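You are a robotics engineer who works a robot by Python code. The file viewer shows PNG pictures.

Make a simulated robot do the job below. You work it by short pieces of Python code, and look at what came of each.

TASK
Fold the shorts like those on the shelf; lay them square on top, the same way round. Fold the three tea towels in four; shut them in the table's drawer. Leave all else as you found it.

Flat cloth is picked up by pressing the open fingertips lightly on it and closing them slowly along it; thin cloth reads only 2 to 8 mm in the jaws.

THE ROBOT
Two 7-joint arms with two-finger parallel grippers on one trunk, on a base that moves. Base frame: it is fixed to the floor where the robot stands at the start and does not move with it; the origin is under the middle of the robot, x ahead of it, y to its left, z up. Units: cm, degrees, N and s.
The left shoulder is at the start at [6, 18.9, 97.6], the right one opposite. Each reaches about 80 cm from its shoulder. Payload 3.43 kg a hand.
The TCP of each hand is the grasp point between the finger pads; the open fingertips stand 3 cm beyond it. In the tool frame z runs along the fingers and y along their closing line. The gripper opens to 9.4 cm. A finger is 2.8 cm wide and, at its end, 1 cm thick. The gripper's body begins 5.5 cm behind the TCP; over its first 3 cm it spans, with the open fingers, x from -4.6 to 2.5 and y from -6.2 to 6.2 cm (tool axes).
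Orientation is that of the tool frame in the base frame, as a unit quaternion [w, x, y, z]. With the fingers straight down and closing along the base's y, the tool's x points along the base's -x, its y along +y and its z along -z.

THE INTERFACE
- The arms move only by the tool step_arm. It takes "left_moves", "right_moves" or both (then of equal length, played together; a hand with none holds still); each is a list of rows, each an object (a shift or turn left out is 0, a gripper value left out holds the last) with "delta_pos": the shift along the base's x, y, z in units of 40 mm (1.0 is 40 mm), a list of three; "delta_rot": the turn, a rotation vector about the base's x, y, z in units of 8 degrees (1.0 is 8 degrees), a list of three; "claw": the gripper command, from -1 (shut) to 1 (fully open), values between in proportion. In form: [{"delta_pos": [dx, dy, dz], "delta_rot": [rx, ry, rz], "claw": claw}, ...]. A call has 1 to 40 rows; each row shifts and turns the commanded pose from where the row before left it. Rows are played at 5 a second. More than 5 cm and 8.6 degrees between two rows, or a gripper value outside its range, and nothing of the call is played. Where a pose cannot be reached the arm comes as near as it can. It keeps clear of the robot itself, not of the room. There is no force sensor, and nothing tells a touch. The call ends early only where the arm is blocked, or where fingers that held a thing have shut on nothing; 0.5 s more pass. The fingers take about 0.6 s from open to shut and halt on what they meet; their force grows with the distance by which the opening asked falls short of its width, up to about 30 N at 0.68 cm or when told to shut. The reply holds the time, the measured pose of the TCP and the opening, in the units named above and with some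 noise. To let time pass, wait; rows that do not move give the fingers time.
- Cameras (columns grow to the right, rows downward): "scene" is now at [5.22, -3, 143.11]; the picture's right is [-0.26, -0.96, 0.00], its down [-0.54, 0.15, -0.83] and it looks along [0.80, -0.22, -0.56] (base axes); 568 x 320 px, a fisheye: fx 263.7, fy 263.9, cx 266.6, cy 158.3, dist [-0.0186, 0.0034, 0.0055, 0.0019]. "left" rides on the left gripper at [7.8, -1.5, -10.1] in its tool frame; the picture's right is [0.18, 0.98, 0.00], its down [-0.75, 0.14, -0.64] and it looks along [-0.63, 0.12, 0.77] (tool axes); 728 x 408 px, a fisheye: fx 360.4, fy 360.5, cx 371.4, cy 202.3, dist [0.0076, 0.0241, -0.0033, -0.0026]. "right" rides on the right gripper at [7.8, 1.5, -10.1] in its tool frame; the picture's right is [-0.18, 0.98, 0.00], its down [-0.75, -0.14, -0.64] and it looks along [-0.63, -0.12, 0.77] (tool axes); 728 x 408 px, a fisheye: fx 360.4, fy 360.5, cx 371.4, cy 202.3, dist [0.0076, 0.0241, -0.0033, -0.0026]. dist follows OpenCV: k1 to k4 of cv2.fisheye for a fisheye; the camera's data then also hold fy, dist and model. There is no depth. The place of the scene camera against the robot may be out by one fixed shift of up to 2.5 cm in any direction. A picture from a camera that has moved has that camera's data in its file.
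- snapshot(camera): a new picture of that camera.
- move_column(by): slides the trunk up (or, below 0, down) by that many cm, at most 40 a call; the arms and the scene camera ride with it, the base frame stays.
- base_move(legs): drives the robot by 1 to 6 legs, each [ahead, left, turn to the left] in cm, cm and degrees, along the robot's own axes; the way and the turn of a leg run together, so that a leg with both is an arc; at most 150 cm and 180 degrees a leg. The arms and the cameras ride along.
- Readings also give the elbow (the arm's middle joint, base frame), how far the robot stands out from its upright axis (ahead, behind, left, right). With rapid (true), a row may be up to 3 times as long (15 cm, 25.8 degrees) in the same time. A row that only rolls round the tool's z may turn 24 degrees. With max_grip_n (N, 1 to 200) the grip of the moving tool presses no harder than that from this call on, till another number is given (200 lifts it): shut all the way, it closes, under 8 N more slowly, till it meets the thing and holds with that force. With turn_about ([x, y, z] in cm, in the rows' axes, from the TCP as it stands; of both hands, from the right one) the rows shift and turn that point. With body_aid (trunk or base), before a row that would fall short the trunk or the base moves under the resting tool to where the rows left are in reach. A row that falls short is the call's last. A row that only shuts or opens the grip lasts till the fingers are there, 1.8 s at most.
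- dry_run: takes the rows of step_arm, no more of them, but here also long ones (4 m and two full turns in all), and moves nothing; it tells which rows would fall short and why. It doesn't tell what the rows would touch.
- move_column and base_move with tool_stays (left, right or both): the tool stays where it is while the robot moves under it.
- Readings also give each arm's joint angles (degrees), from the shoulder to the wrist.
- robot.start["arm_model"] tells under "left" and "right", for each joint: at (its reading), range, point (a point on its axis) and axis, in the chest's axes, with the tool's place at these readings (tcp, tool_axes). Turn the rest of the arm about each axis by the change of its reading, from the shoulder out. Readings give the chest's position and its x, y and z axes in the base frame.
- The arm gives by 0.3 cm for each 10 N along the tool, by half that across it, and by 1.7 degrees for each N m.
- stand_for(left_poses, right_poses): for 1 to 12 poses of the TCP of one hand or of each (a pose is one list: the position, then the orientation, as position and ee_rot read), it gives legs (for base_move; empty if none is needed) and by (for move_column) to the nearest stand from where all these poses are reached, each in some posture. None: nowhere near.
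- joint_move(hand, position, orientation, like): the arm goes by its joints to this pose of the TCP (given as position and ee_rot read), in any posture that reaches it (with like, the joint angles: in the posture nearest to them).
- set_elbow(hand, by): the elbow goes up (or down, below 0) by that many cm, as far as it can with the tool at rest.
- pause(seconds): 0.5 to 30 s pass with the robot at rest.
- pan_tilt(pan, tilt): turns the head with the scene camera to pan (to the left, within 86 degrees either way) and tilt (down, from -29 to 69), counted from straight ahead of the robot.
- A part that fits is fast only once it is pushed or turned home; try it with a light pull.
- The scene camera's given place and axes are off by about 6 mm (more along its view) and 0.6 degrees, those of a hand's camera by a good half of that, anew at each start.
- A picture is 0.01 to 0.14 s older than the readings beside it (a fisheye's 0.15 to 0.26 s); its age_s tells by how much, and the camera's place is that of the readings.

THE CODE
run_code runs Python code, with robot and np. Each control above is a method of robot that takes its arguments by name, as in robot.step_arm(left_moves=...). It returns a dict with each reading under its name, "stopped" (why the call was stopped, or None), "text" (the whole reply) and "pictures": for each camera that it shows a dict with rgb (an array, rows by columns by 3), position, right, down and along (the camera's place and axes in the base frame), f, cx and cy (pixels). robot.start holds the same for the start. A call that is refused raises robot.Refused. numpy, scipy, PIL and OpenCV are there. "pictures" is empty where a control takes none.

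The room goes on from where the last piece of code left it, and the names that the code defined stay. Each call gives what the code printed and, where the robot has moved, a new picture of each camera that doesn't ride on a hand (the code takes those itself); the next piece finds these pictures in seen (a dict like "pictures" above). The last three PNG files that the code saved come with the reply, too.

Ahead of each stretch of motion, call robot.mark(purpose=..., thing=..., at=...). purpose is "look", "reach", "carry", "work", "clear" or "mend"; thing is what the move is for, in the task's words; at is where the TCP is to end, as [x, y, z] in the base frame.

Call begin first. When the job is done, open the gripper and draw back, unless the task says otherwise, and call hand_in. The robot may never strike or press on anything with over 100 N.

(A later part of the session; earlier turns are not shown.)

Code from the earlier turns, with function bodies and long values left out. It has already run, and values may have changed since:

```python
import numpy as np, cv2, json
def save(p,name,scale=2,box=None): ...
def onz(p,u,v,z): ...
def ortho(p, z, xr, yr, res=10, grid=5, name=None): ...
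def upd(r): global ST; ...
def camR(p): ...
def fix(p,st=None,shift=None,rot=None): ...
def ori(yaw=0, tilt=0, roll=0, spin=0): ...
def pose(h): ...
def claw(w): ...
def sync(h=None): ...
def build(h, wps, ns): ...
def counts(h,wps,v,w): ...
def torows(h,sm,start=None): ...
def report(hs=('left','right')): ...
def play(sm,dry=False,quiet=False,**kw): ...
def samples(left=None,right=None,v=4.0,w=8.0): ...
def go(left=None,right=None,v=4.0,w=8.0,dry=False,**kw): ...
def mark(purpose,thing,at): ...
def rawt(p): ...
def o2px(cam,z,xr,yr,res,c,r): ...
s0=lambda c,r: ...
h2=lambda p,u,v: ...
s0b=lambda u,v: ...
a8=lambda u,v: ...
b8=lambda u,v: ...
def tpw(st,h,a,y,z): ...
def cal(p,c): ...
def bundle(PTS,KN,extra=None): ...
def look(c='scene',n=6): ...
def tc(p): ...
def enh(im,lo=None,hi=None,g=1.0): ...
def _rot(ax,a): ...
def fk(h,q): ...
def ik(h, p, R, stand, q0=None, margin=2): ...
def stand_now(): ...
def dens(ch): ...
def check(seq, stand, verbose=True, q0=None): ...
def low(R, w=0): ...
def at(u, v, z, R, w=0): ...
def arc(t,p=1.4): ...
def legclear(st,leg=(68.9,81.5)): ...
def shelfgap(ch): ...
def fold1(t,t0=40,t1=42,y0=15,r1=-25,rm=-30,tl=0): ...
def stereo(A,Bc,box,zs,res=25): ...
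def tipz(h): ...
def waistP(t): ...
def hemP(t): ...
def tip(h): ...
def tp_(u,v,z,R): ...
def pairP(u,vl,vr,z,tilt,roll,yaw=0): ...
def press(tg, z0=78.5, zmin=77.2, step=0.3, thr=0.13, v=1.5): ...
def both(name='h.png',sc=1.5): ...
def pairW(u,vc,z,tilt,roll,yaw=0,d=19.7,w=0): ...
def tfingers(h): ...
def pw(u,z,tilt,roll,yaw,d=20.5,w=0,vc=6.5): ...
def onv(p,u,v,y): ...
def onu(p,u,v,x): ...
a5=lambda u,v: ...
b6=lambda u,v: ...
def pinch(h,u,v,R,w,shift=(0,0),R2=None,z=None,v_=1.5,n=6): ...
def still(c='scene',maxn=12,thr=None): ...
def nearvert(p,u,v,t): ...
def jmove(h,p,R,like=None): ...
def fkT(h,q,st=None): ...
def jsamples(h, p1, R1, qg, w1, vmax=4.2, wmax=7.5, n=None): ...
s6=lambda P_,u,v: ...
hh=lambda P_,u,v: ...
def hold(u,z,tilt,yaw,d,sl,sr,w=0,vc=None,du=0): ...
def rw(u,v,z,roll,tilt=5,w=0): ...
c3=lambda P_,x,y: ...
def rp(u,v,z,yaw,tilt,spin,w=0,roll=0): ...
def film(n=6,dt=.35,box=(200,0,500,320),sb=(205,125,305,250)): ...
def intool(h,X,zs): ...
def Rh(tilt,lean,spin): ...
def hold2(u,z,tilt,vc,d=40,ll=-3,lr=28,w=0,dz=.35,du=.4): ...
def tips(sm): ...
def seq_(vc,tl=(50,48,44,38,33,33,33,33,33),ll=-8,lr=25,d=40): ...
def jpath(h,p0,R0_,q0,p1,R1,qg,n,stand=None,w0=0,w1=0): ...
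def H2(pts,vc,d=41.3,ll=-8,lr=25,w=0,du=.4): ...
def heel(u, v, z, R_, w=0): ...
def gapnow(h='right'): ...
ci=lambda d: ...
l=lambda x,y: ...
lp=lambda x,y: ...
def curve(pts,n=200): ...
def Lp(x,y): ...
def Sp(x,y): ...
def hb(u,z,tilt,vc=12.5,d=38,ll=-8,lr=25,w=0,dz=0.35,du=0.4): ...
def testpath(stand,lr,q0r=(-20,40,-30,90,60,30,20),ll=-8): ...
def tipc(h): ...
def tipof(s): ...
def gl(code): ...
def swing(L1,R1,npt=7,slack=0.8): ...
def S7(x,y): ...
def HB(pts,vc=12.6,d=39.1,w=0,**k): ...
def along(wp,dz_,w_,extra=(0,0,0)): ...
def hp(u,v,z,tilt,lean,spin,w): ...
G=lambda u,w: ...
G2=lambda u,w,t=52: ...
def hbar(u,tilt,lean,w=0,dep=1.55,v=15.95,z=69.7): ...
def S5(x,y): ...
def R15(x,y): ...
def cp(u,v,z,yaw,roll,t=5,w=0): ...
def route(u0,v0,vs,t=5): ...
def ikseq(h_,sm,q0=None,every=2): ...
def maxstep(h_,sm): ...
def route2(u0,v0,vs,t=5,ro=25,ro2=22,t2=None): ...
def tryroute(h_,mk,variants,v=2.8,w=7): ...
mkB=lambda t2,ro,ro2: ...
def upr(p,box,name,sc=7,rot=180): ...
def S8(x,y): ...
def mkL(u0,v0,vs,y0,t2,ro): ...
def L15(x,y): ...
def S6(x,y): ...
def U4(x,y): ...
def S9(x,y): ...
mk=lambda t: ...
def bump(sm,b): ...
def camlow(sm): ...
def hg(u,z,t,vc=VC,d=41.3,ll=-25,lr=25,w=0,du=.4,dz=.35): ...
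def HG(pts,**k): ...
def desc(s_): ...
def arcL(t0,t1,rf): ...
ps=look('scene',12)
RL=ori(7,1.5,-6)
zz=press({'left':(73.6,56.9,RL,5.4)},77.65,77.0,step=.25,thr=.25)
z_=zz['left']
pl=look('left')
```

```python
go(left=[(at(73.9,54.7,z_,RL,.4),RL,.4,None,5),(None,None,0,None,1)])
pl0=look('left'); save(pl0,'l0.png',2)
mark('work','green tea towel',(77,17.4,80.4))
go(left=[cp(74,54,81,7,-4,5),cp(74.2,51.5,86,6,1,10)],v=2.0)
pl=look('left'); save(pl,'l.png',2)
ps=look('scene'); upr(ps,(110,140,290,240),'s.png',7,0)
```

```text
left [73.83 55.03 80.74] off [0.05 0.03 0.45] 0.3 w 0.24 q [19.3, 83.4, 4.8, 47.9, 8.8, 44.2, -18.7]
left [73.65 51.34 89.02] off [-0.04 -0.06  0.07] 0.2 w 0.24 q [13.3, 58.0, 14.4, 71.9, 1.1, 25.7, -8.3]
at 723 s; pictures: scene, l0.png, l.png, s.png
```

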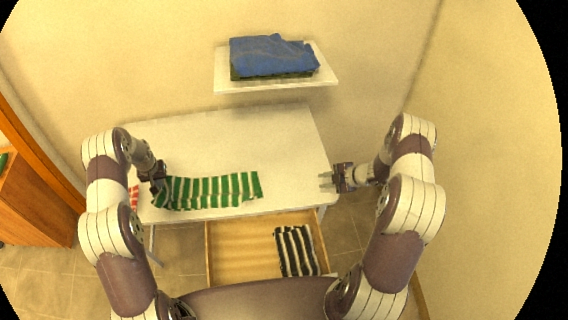

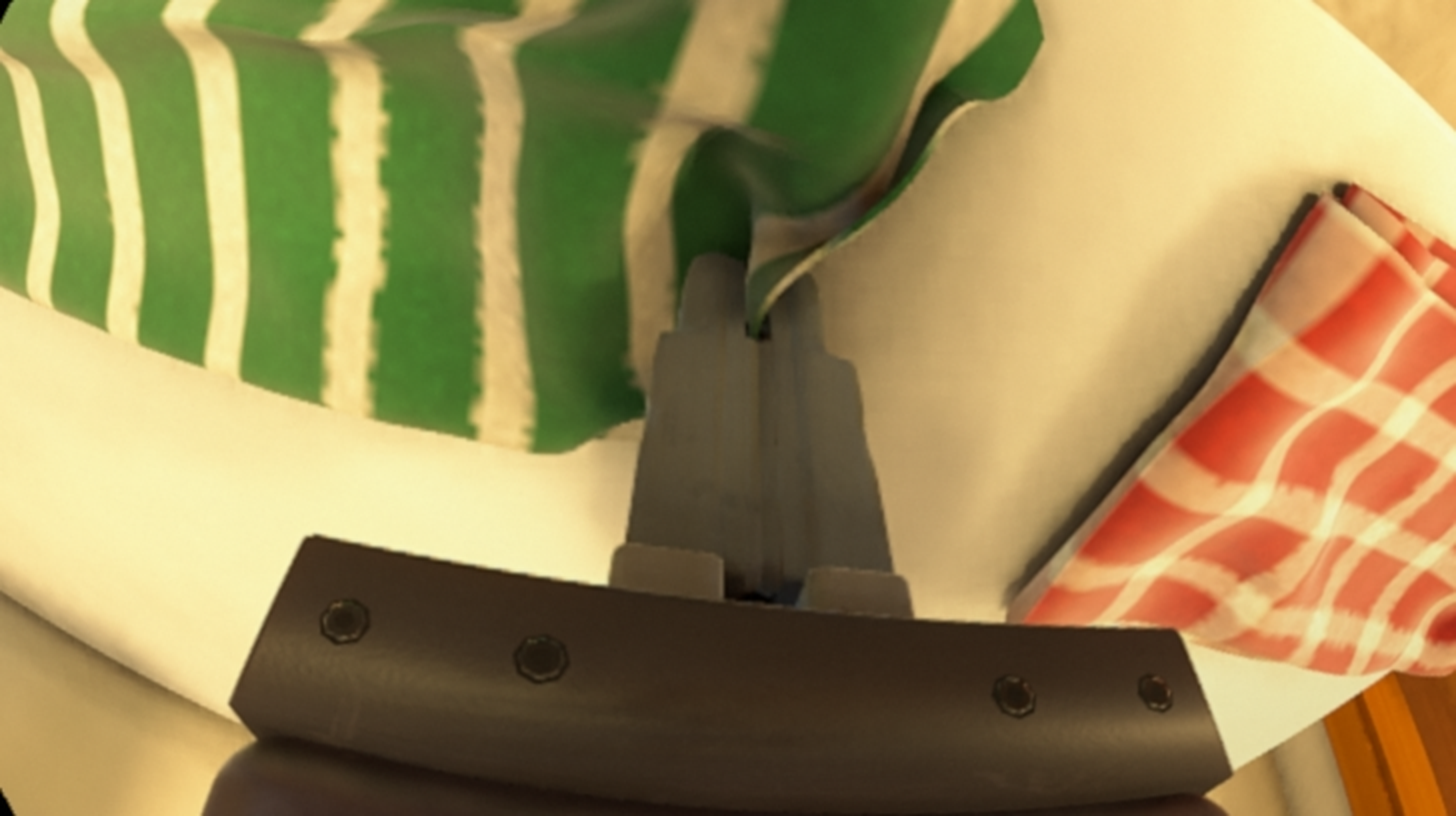

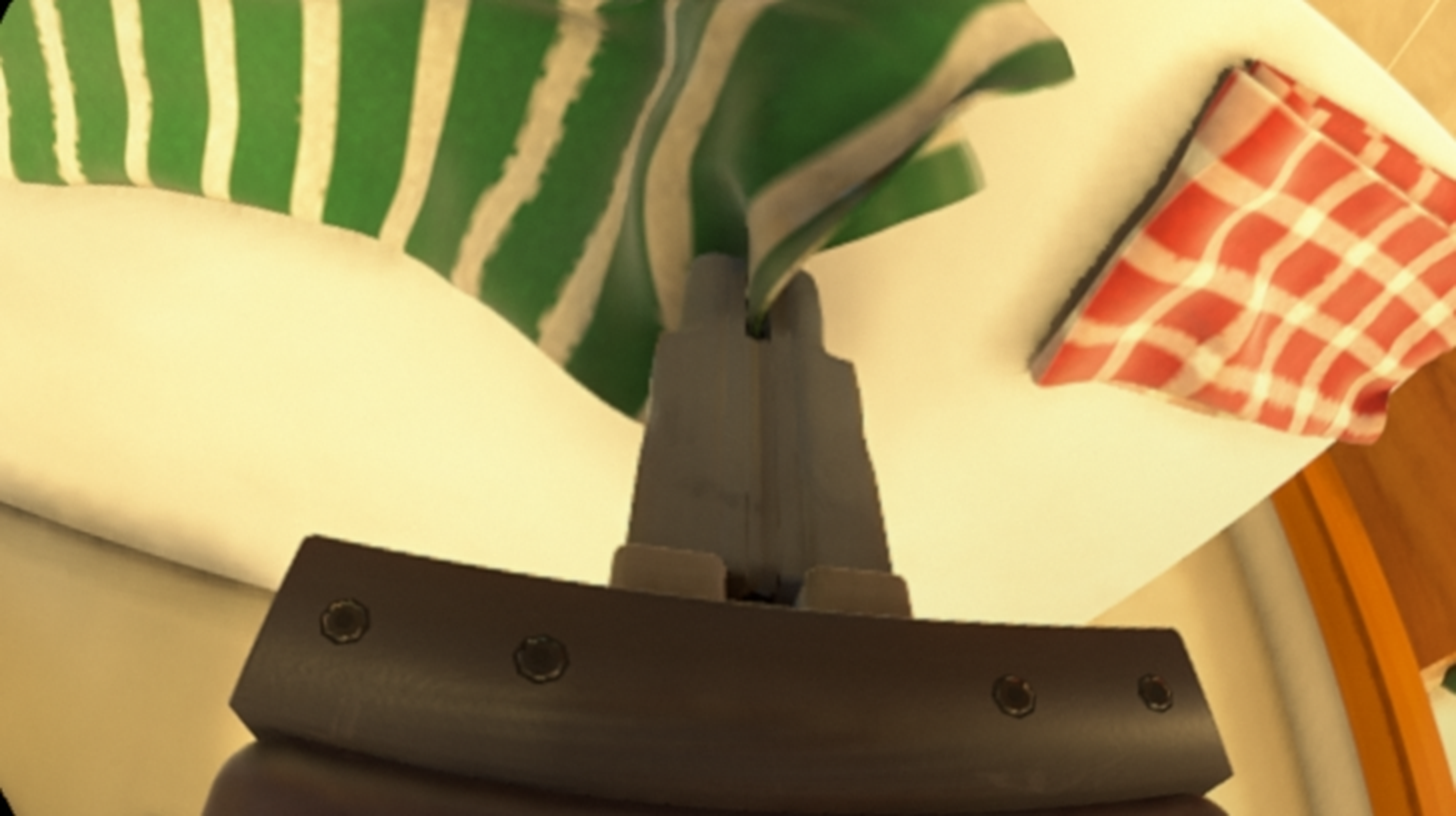

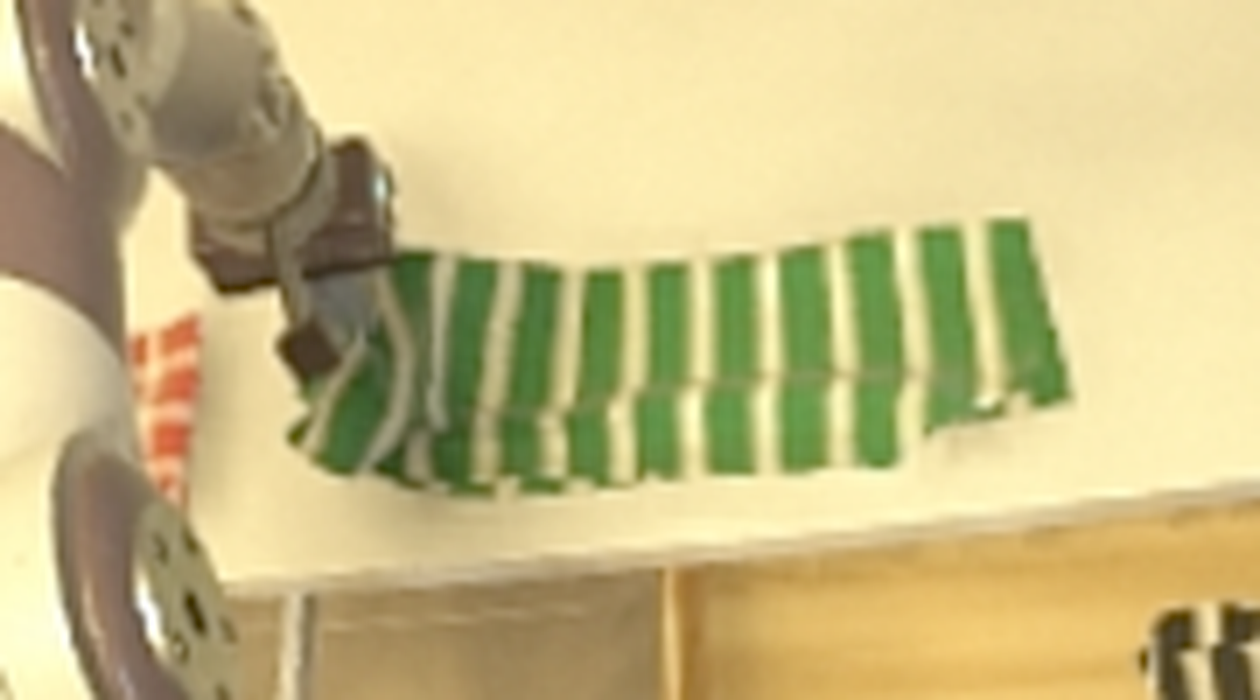

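```python
mark('mend','green tea towel',(74,55.6,79.6))
go(left=[cp(73.8,54.6,83,3,-1,7),cp(73.8,55.9,79.8,1,-3,4)],v=1.3)
pl0=look('left'); save(pl0,'l0.png',2)
RL=ori(4,2,-2.5)
go(left=[(at(73.8,57.6,79.5,RL,4.0),RL,4.0,None,3),(at(73.4,57.2,81.0,RL,7.6),RL,7.6,None,3)],v=1.5)
pl=look('left'); save(pl,'l.png',2)
ortho(pl,78.0,(64,84),(44,66),40,2,'o.png')
```

```text
left [73.59 56.03 82.8 ] off [-0.   -0.02  0.01] 0.2 w 0.24 q [19.7, 75.7, 8.6, 54.5, 6.8, 38.4, -23.7]
left [73.24 57.29 84.3 ] off [-0.05 -0.04  0.05] 0.1 w 7.63 q [20.6, 74.8, 7.6, 54.4, 4.6, 41.9, -19.8]
at 726 s; pictures: scene, l0.png, l.png, o.png
```

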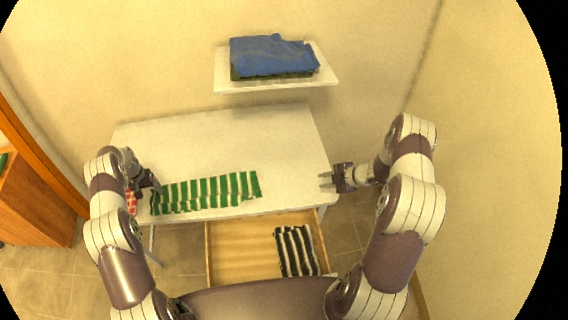

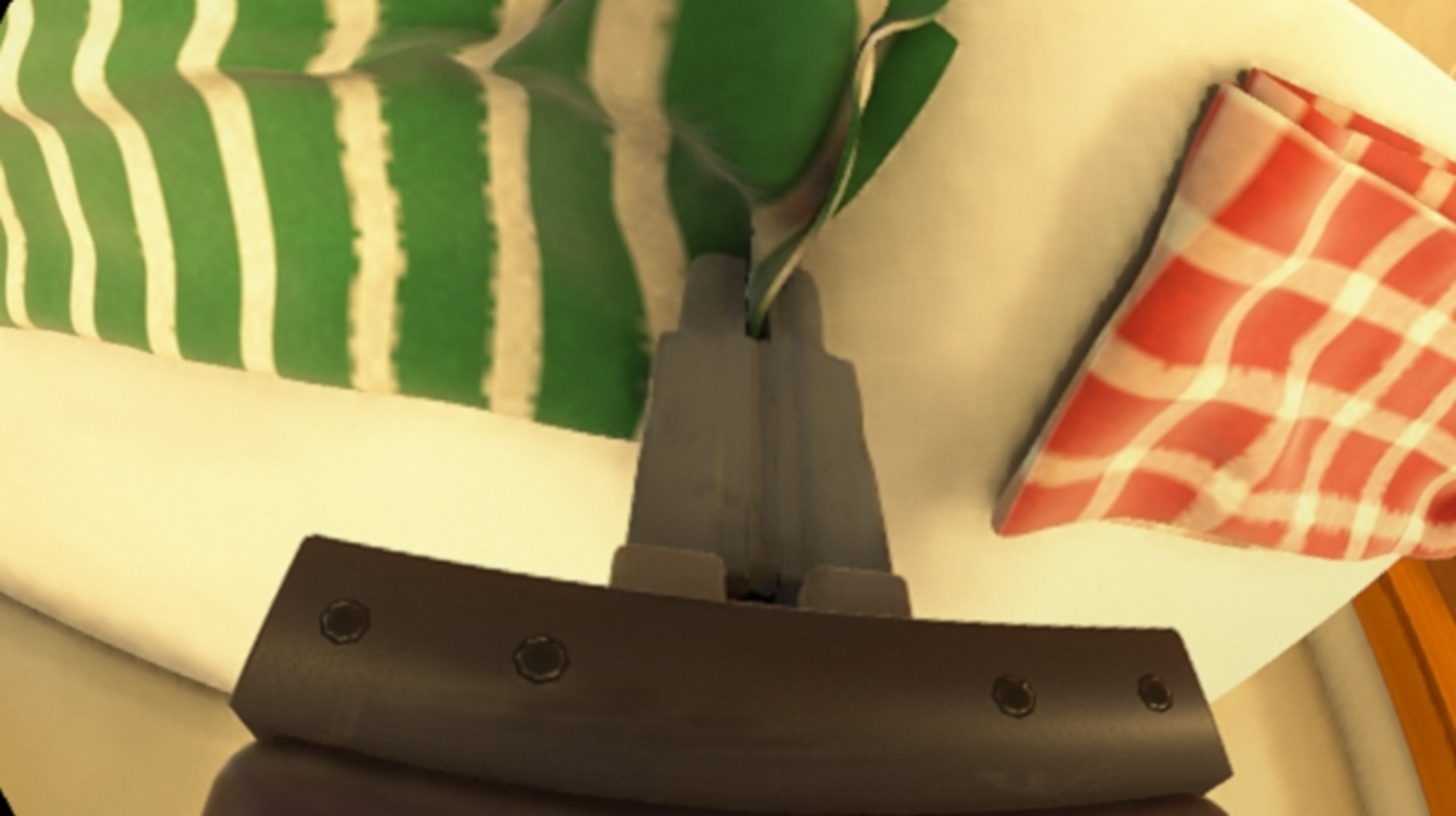

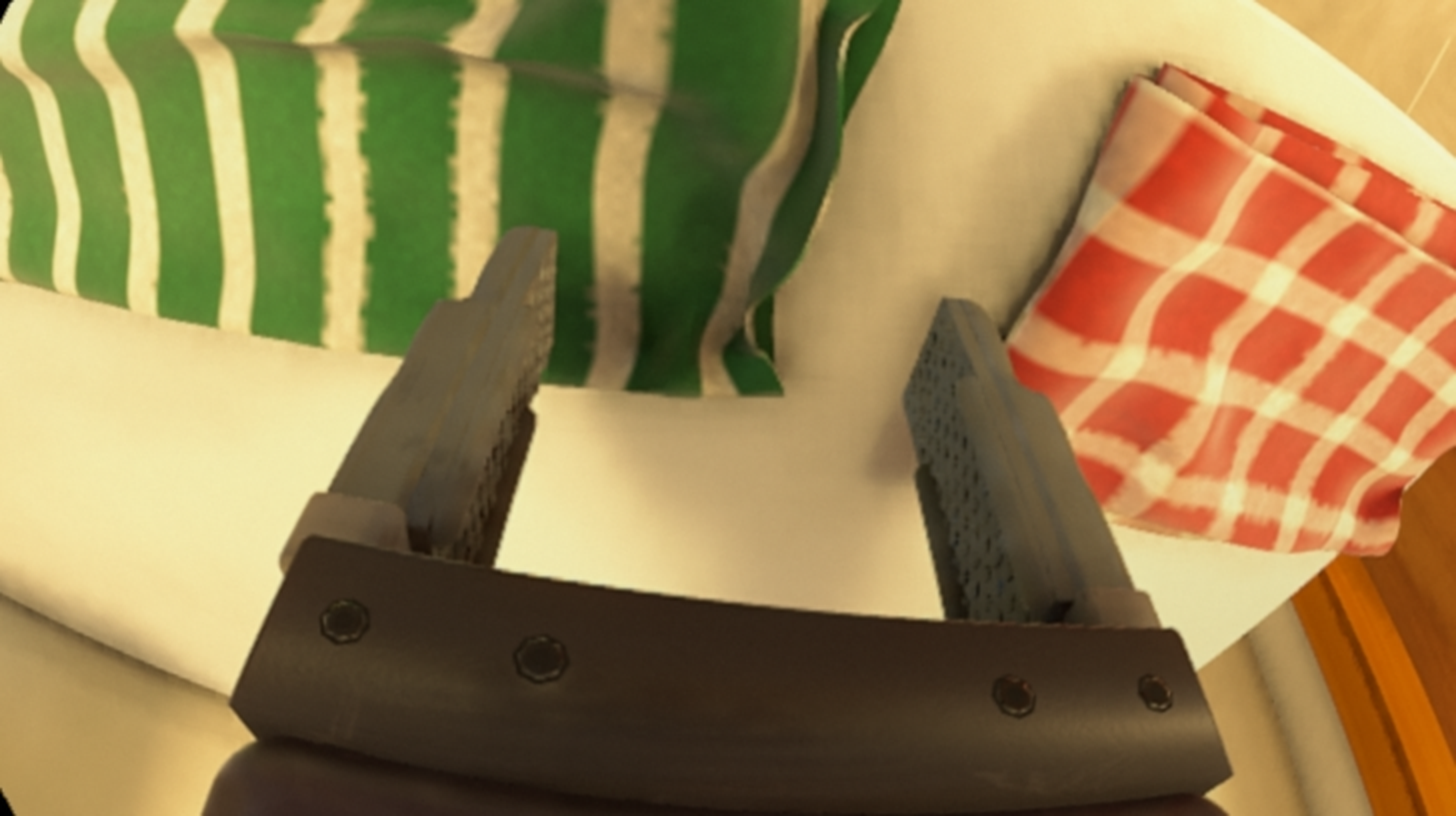

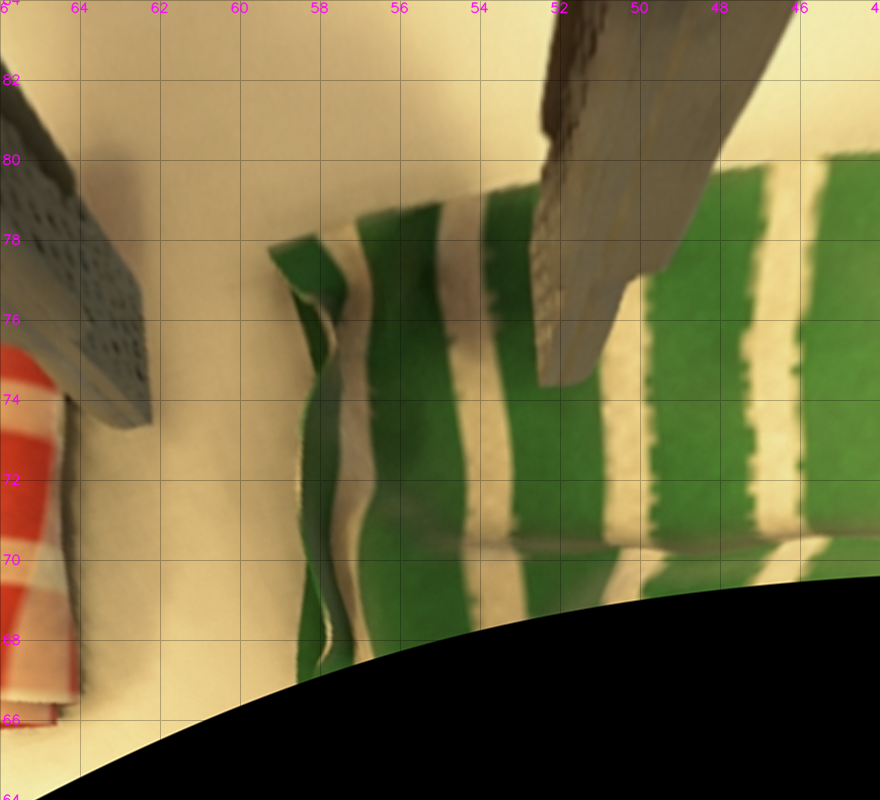

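```python
RL=ori(3,1,-1.0)
go(left=[(at(73.2,55.8,78.9,RL,7.4),RL,7.4)],v=1.2,quiet=True)
zz=press({'left':(73.2,55.8,RL,7.4)},78.15,77.0,step=.25,thr=.3)
z_=zz['left']
pl=look('left'); save(pl,'l.png',2)
Rm=pose('left')[1]; print([np.round(pose('left')[0]+Rm.apply([0,y,3]),2) for y in (-3.7,3.7,4.7)])
```

```text
left 78.15 78.21 [-0.02  0.03  0.08] | 
left 77.9 77.91 [-0.03  0.01  0.04] | 
left 77.65 77.68 [-0.    0.01  0.06] | 
left 77.4 77.53 [0.   0.03 0.16] | 
left 77.15 77.51 [-0.01  0.03  0.39] | 
[array([73.4 , 52.11, 77.74]), array([73.  , 59.5 , 77.56]), array([72.95, 60.5 , 77.53])]
at 730 s; pictures: scene, l.png
```

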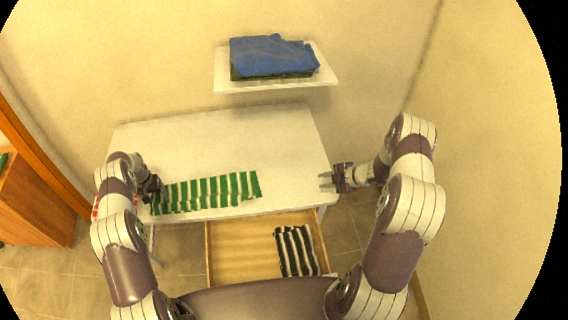

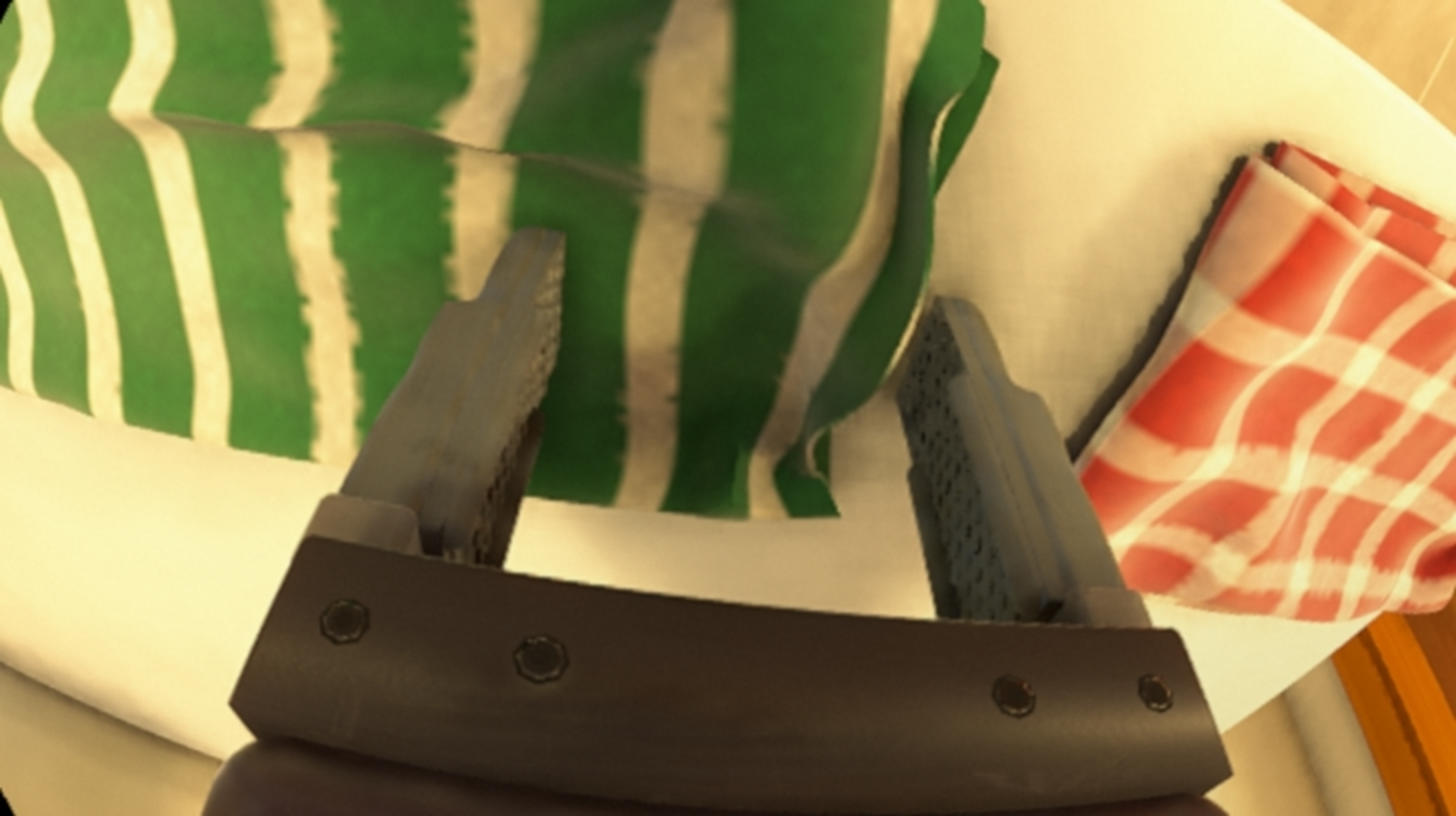

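```python
def closeW(h_,u_,v_in,sgn,z_,yaw,tilt,ws,hd=.15,rmax=4):
    # inner face stays at v_in; outer finger lies on side sgn (+1 left); roll keeps the inner tip hd above the outer one
    W_=[]
    for w_ in ws:
        R_=ori(yaw,tilt,-sgn*min(rmax,np.degrees(np.arcsin(hd/(w_+1)))))
        c=np.array([u_,v_in])+sgn*w_/2*np.array([-np.sin(np.radians(yaw)),np.cos(np.radians(yaw))])
        W_.append((at(c[0],c[1],z_,R_,w_),R_,w_,None,1))
    return W_
go(left=closeW('left',73.4,52.1,1,z_,3,1,[6.8,6.2,5.6,5.0,4.4,3.8,3.2]))
pl0=look('left'); save(pl0,'l0.png',2)
go(left=closeW('left',73.4,52.1,1,z_,3,1,[2.6,2.0,1.4,.8,.4])+[(None,None,0,None,1)])
pl=look('left'); save(pl,'l.png',2)
```

```text
left [73.36 53.87 80.69] off [0.1  0.06 0.43] 0.2 w 2.94 q [16.6, 80.0, 7.8, 51.1, 3.1, 40.7, -16.1]
left [73.4  52.51 80.74] off [0.08 0.01 0.49] 0.2 w 0.45 q [16.1, 79.5, 8.2, 51.7, 6.5, 40.8, -18.1]
at 734 s; pictures: scene, l0.png, l.png
```

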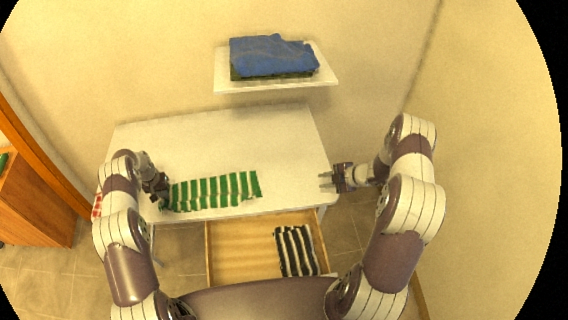

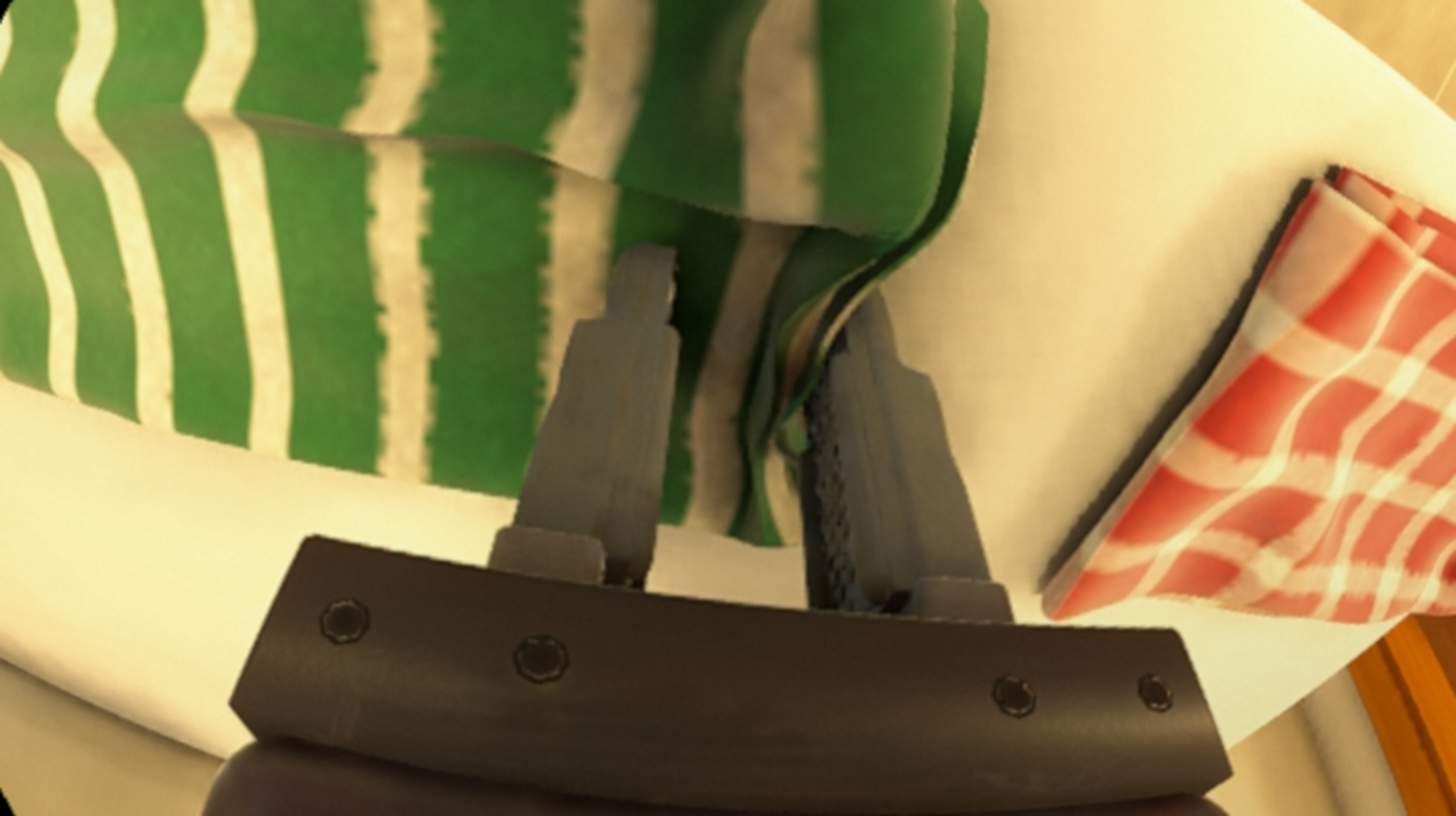

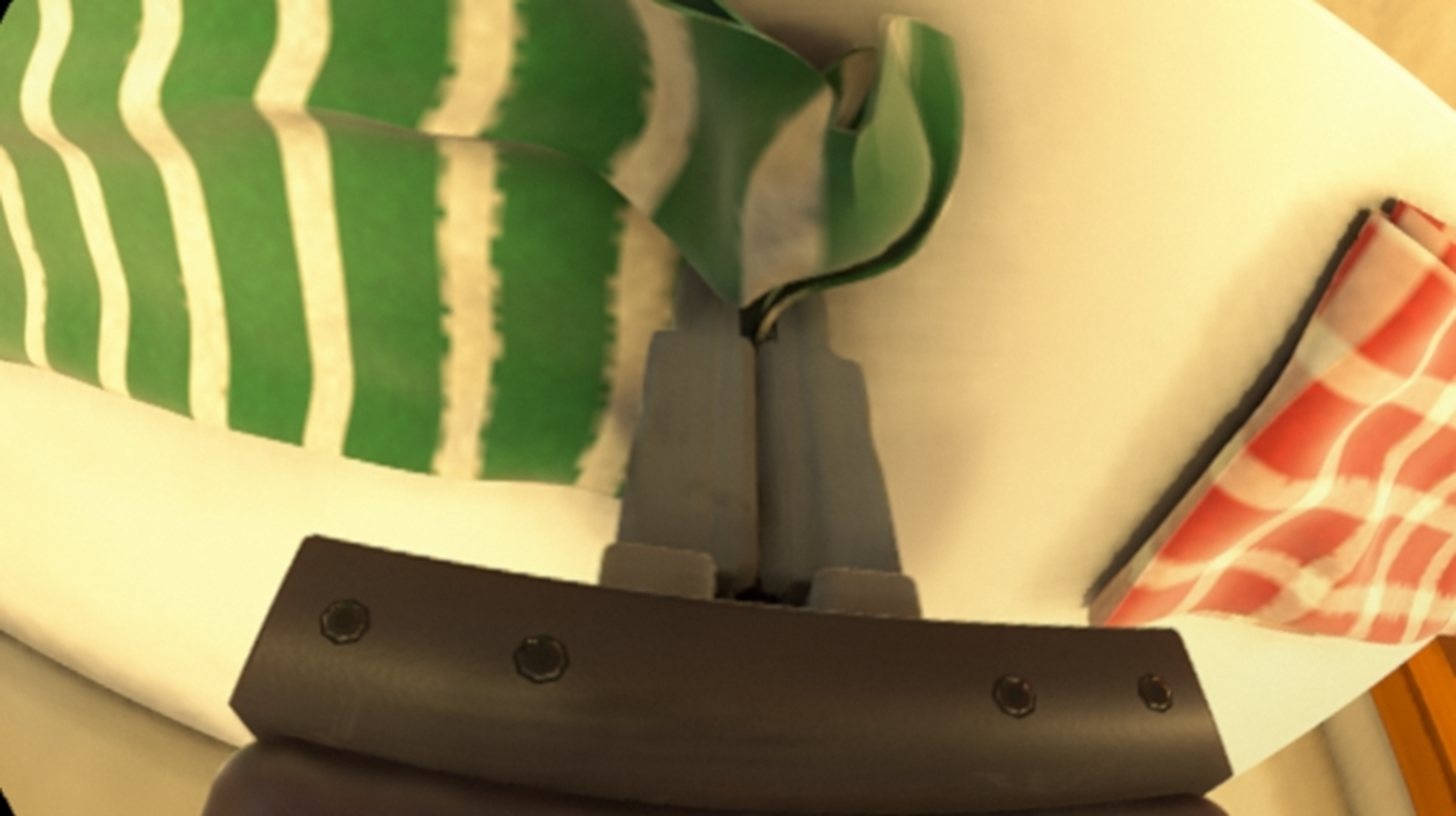

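```python
ps=look('scene'); ortho(ps,78.0,(58,90),(5,60),18,5,'o.png')
mark('work','green tea towel',(75.6,20.3,80.6))
W=[cp(73.5,51.5,81,3,-3,4),cp(73.7,48.5,86,3,2,9),cp(74,43,90,3,7,13),cp(74.5,37,91,3,11,16)]
go(left=W,v=2.2,w=5)
pl=look('left'); save(pl,'l.png',2)
ps=look('scene'); upr(ps,(130,130,290,230),'s.png',8,0)
```

```text
left [73.67 36.33 93.93] off [-0.03 -0.08  0.1 ] 0.3 w 0.42 q [-9.1, 44.4, 23.6, 76.7, -33.3, 25.1, 39.8]
at 737 s; pictures: scene, o.png, l.png, s.png
```

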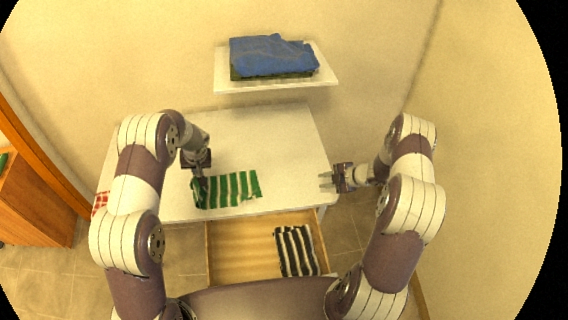

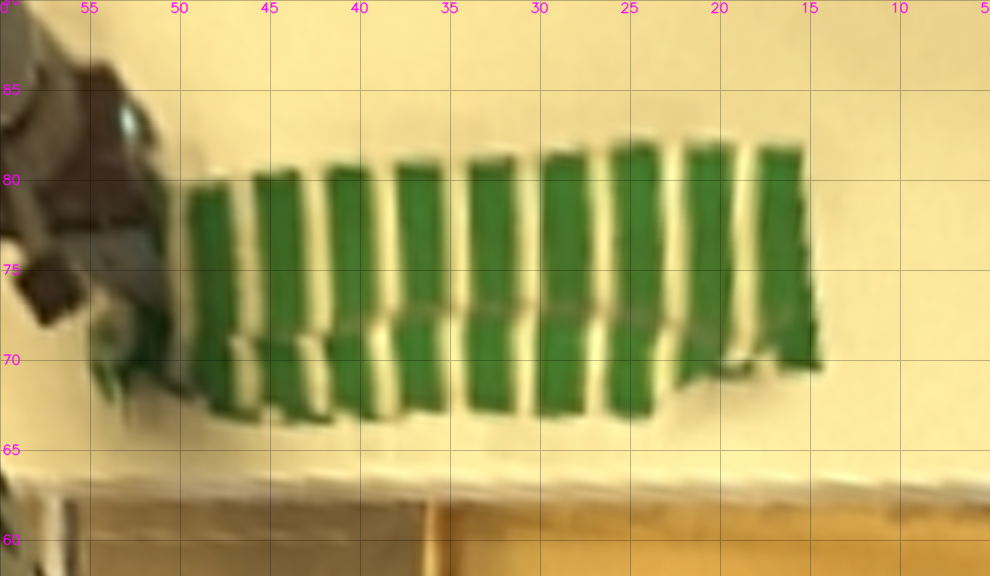

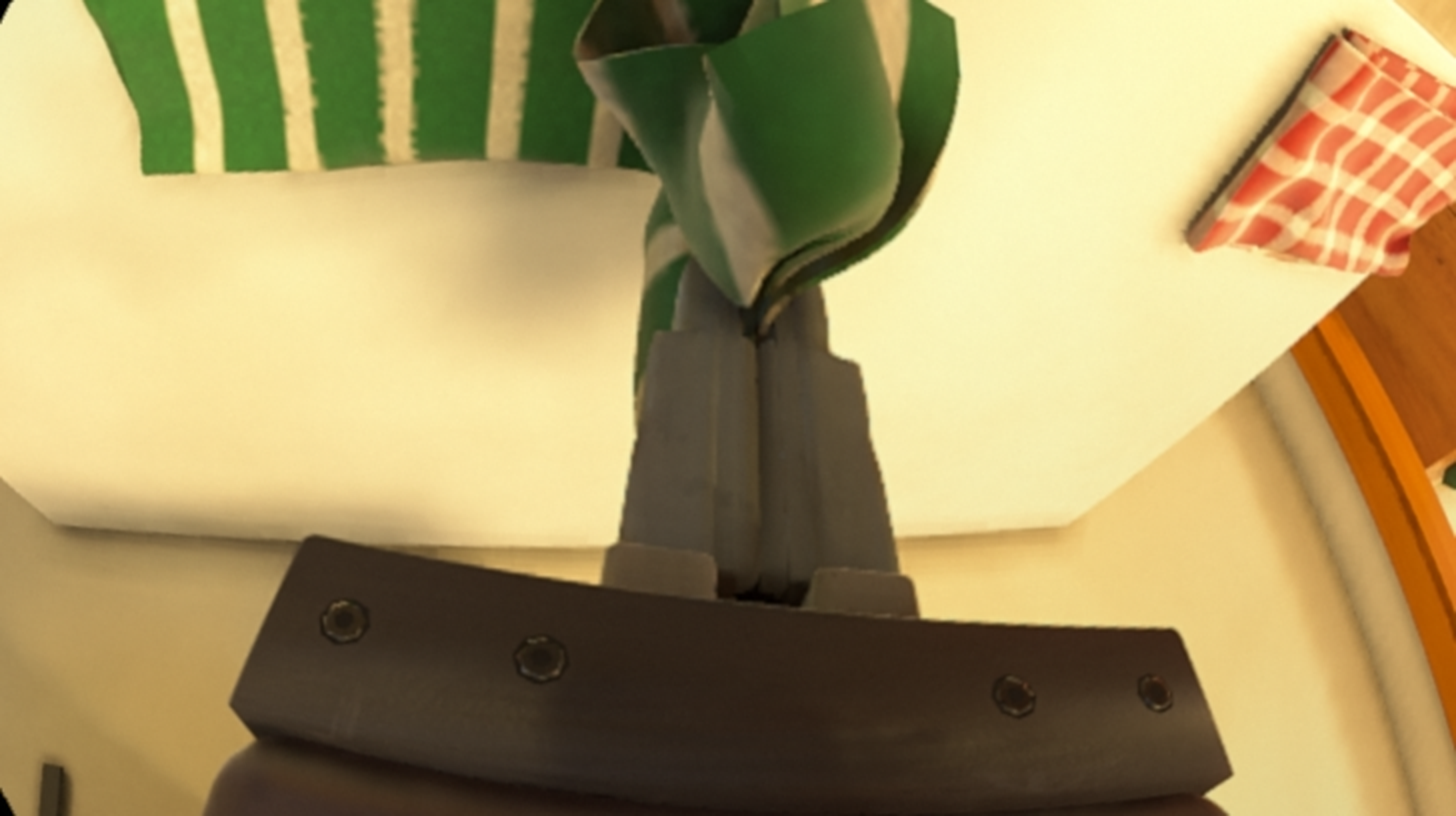

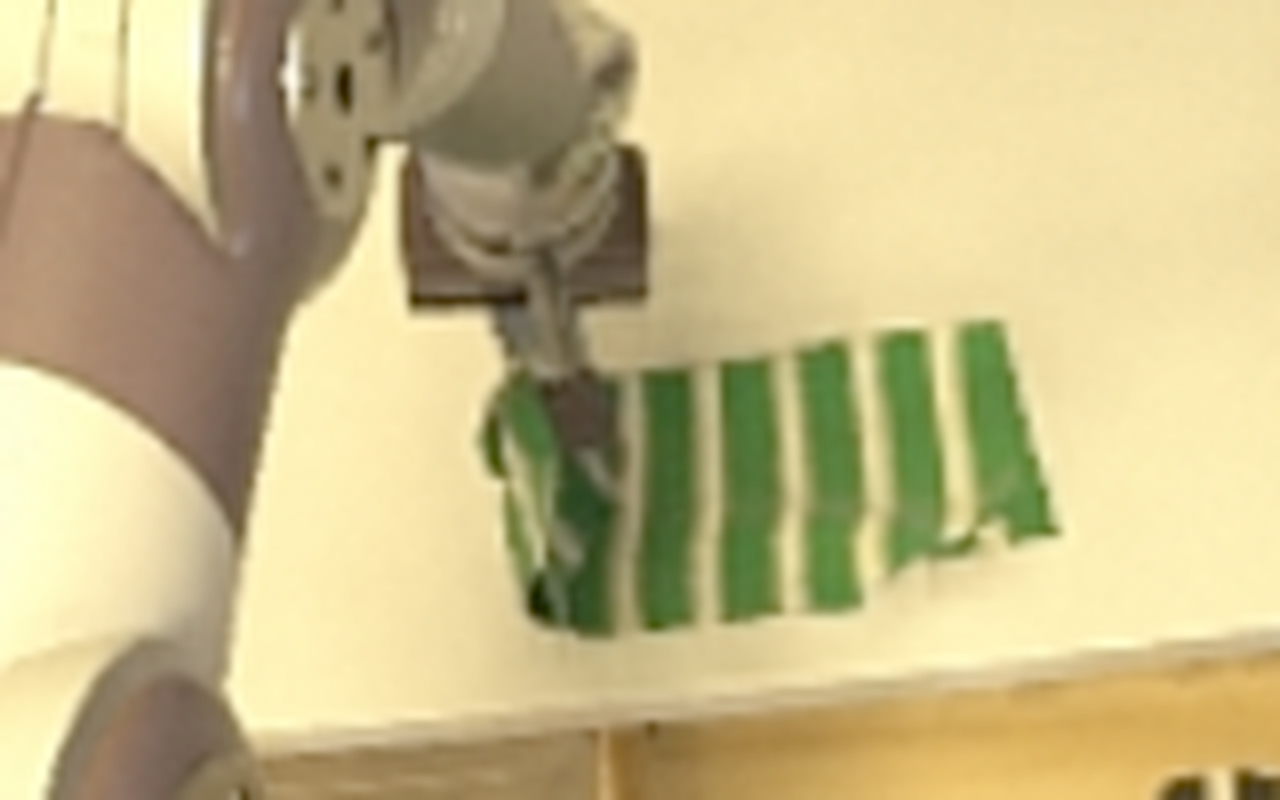

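```python
W=[cp(75,30.5,89.3,3,14,18),cp(75.4,25,85.5,3,17,19),cp(75.7,21.0,81.0,3,19,20)]
r=go(left=W,v=2.0,w=5,dry=True)
if 'every row' in r['text']: go(left=W,v=2.0,w=5)
pl=look('left'); save(pl,'l.png',2)
ps=look('scene'); upr(ps,(170,140,290,220),'s.png',10,0)
pr=look('right'); save(pr,'r.png',2)
```

```text
dry 12 every row is in reach
left [74.62 19.95 83.71] off [-0.1  -0.08  0.04] 0.2 w 0.42 q [-30.3, 76.8, 11.7, 50.1, -41.6, 41.9, 61.6]
at 740 s; pictures: scene, l.png, s.png, r.png
```

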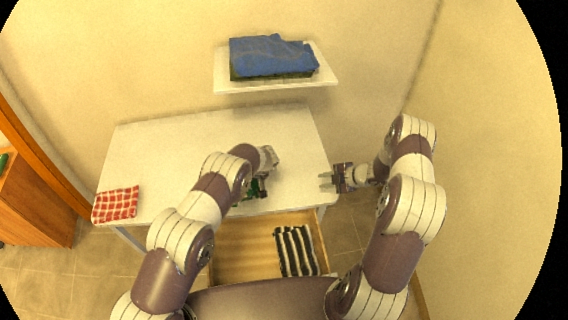

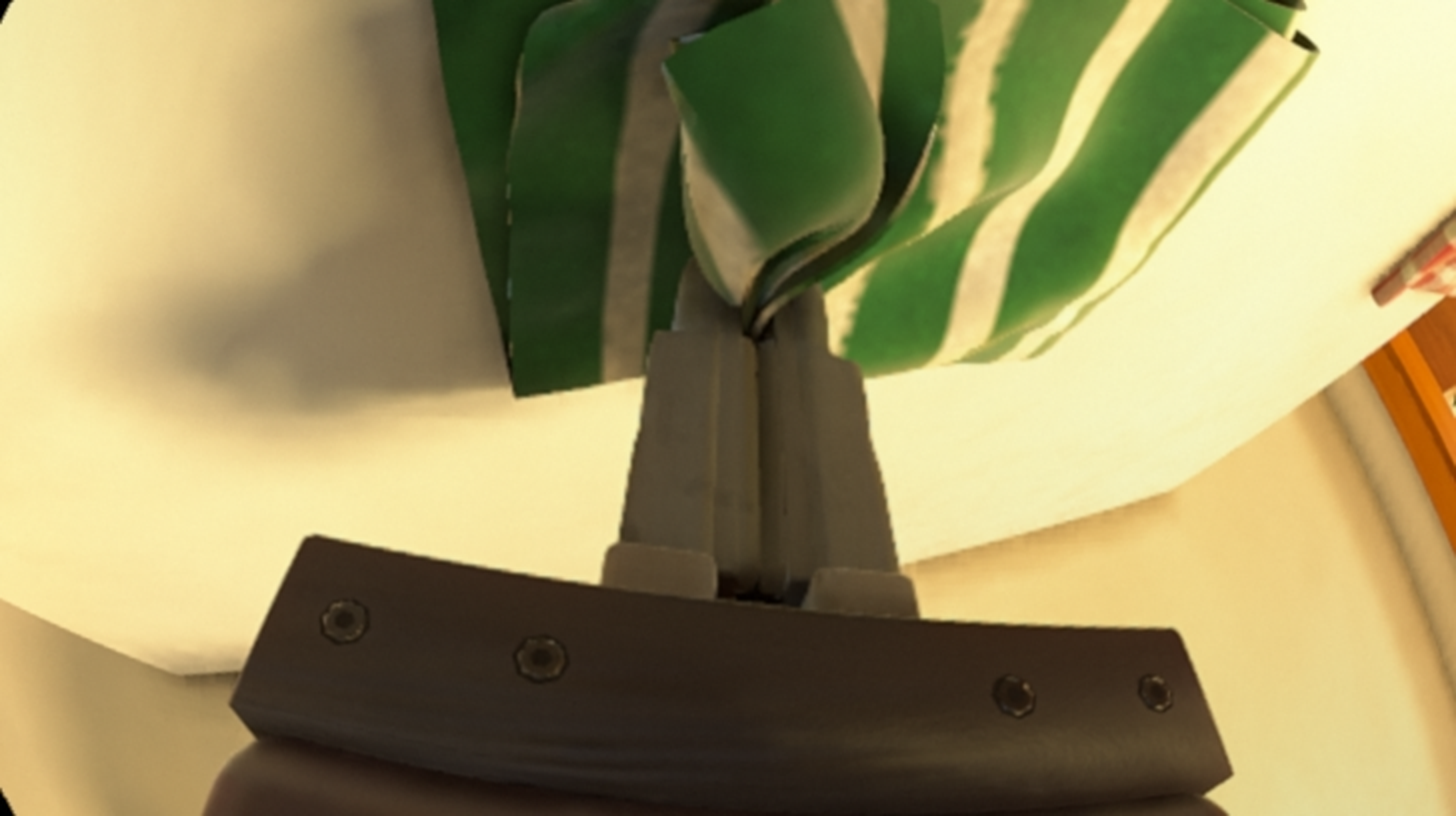

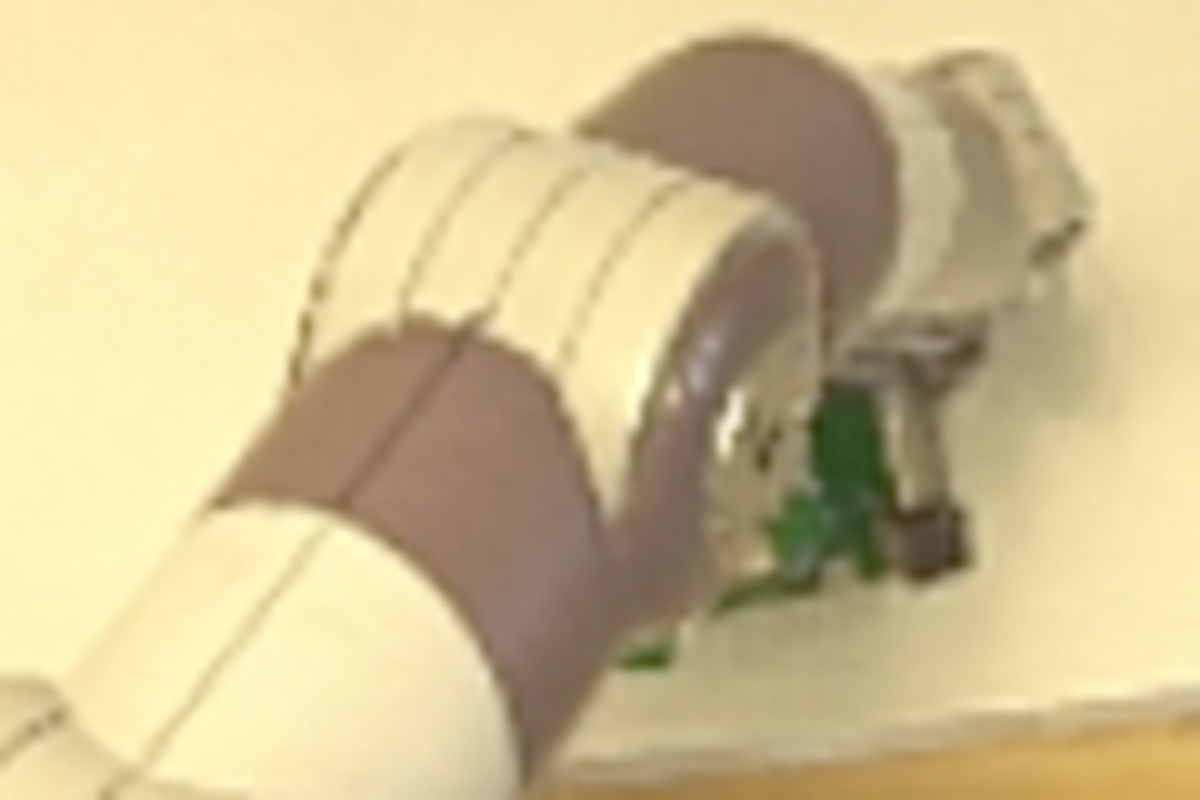

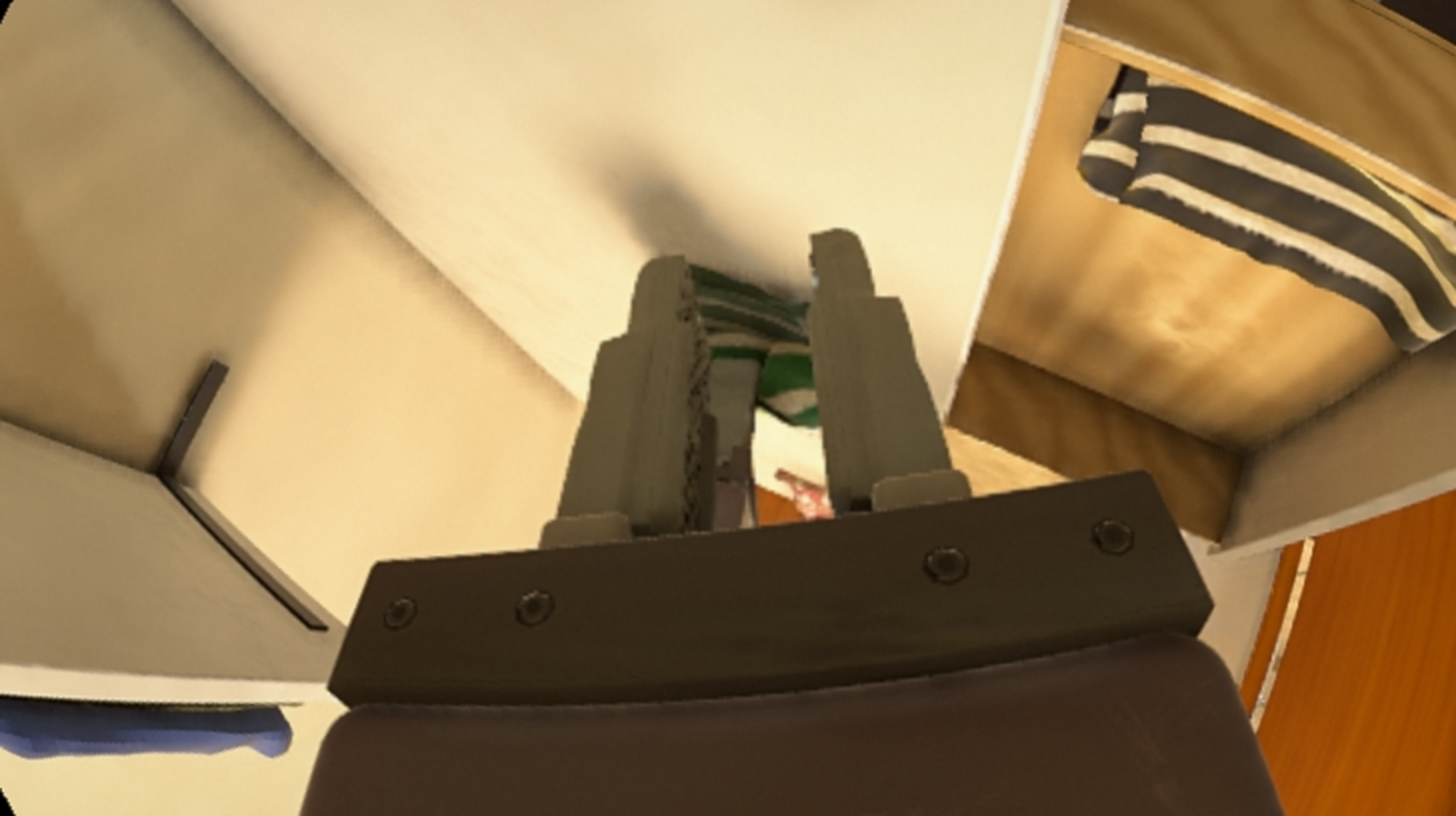

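```python
for nm,(x,y,z) in dict(loop1=(1315,55,79),loop2=(1180,215,79),loop3=(1040,355,78.8),far=(515,397,78.2),edge=(440,30,77.8),tedge=(510,200,78.3)).items(): print(nm,np.round(onz(pl,x/2,y/2,z),1))
for v_,ro,t in [(17,19,20),(14,17,22),(12,14,22),(13,10,20)]:
    W_=cp(75.5,v_,80.5,3,ro,t); q_,e,_=ik('left',W_[0],W_[1],stand_now()); print(v_,q_.round(),round(e,2))
```

```text
loop1 [67.8 35.2 79. ]
loop2 [74.3 35.2 79. ]
loop3 [82.5 35.  78.8]
far [82.4 16.3 78.2]
edge [70.8 15.4 77.8]
tedge [74.5 16.5 78.3]
17 [-34.  85.   6.  41. -37.  48.  59.] 0.0
14 [-36.  88.   4.  38. -37.  49.  60.] 0.01
12 [-37.  89.   3.  36. -34.  48.  59.] 0.01
13 [-35.  84.   6.  42. -30.  42.  58.] 0.0
at 740 s; pictures: none, as the robot has not moved
```

```python
for nm,(x,y) in dict(A0=(845,310),A=(950,200),A2=(990,50),B0=(975,330),B=(1020,210),B2=(1120,40),C0=(1070,300),C=(1175,165),C2=(1270,60)).items(): print(nm,[np.round(onz(pl,x/2,y/2,z),1).tolist() for z in (78.6,79.5,80.5)])
upr(pl,(380,0,700,210),'l2.png',4,0)
```

```text
A0 [[79.0, 25.4, 78.6], [77.7, 24.5, 79.5], [76.2, 23.6, 80.5]]
A [[74.6, 26.6, 78.6], [73.7, 25.7, 79.5], [72.7, 24.7, 80.5]]
A2 [[70.3, 25.4, 78.6], [69.7, 24.6, 79.5], [69.2, 23.7, 80.5]]
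B0 [[80.7, 30.9, 78.6], [79.2, 29.6, 79.5], [77.6, 28.1, 80.5]]
B [[74.9, 29.1, 78.6], [74.0, 27.9, 79.5], [72.9, 26.7, 80.5]]
B2 [[69.4, 28.6, 78.6], [68.9, 27.5, 79.5], [68.4, 26.3, 80.5]]
C0 [[79.2, 34.3, 78.6], [77.9, 32.7, 79.5], [76.4, 30.9, 80.5]]
C [[72.7, 33.8, 78.6], [72.0, 32.2, 79.5], [71.1, 30.5, 80.5]]
C2 [[68.6, 34.2, 78.6], [68.3, 32.6, 79.5], [67.8, 30.8, 80.5]]
at 740 s; pictures: l2.png
```

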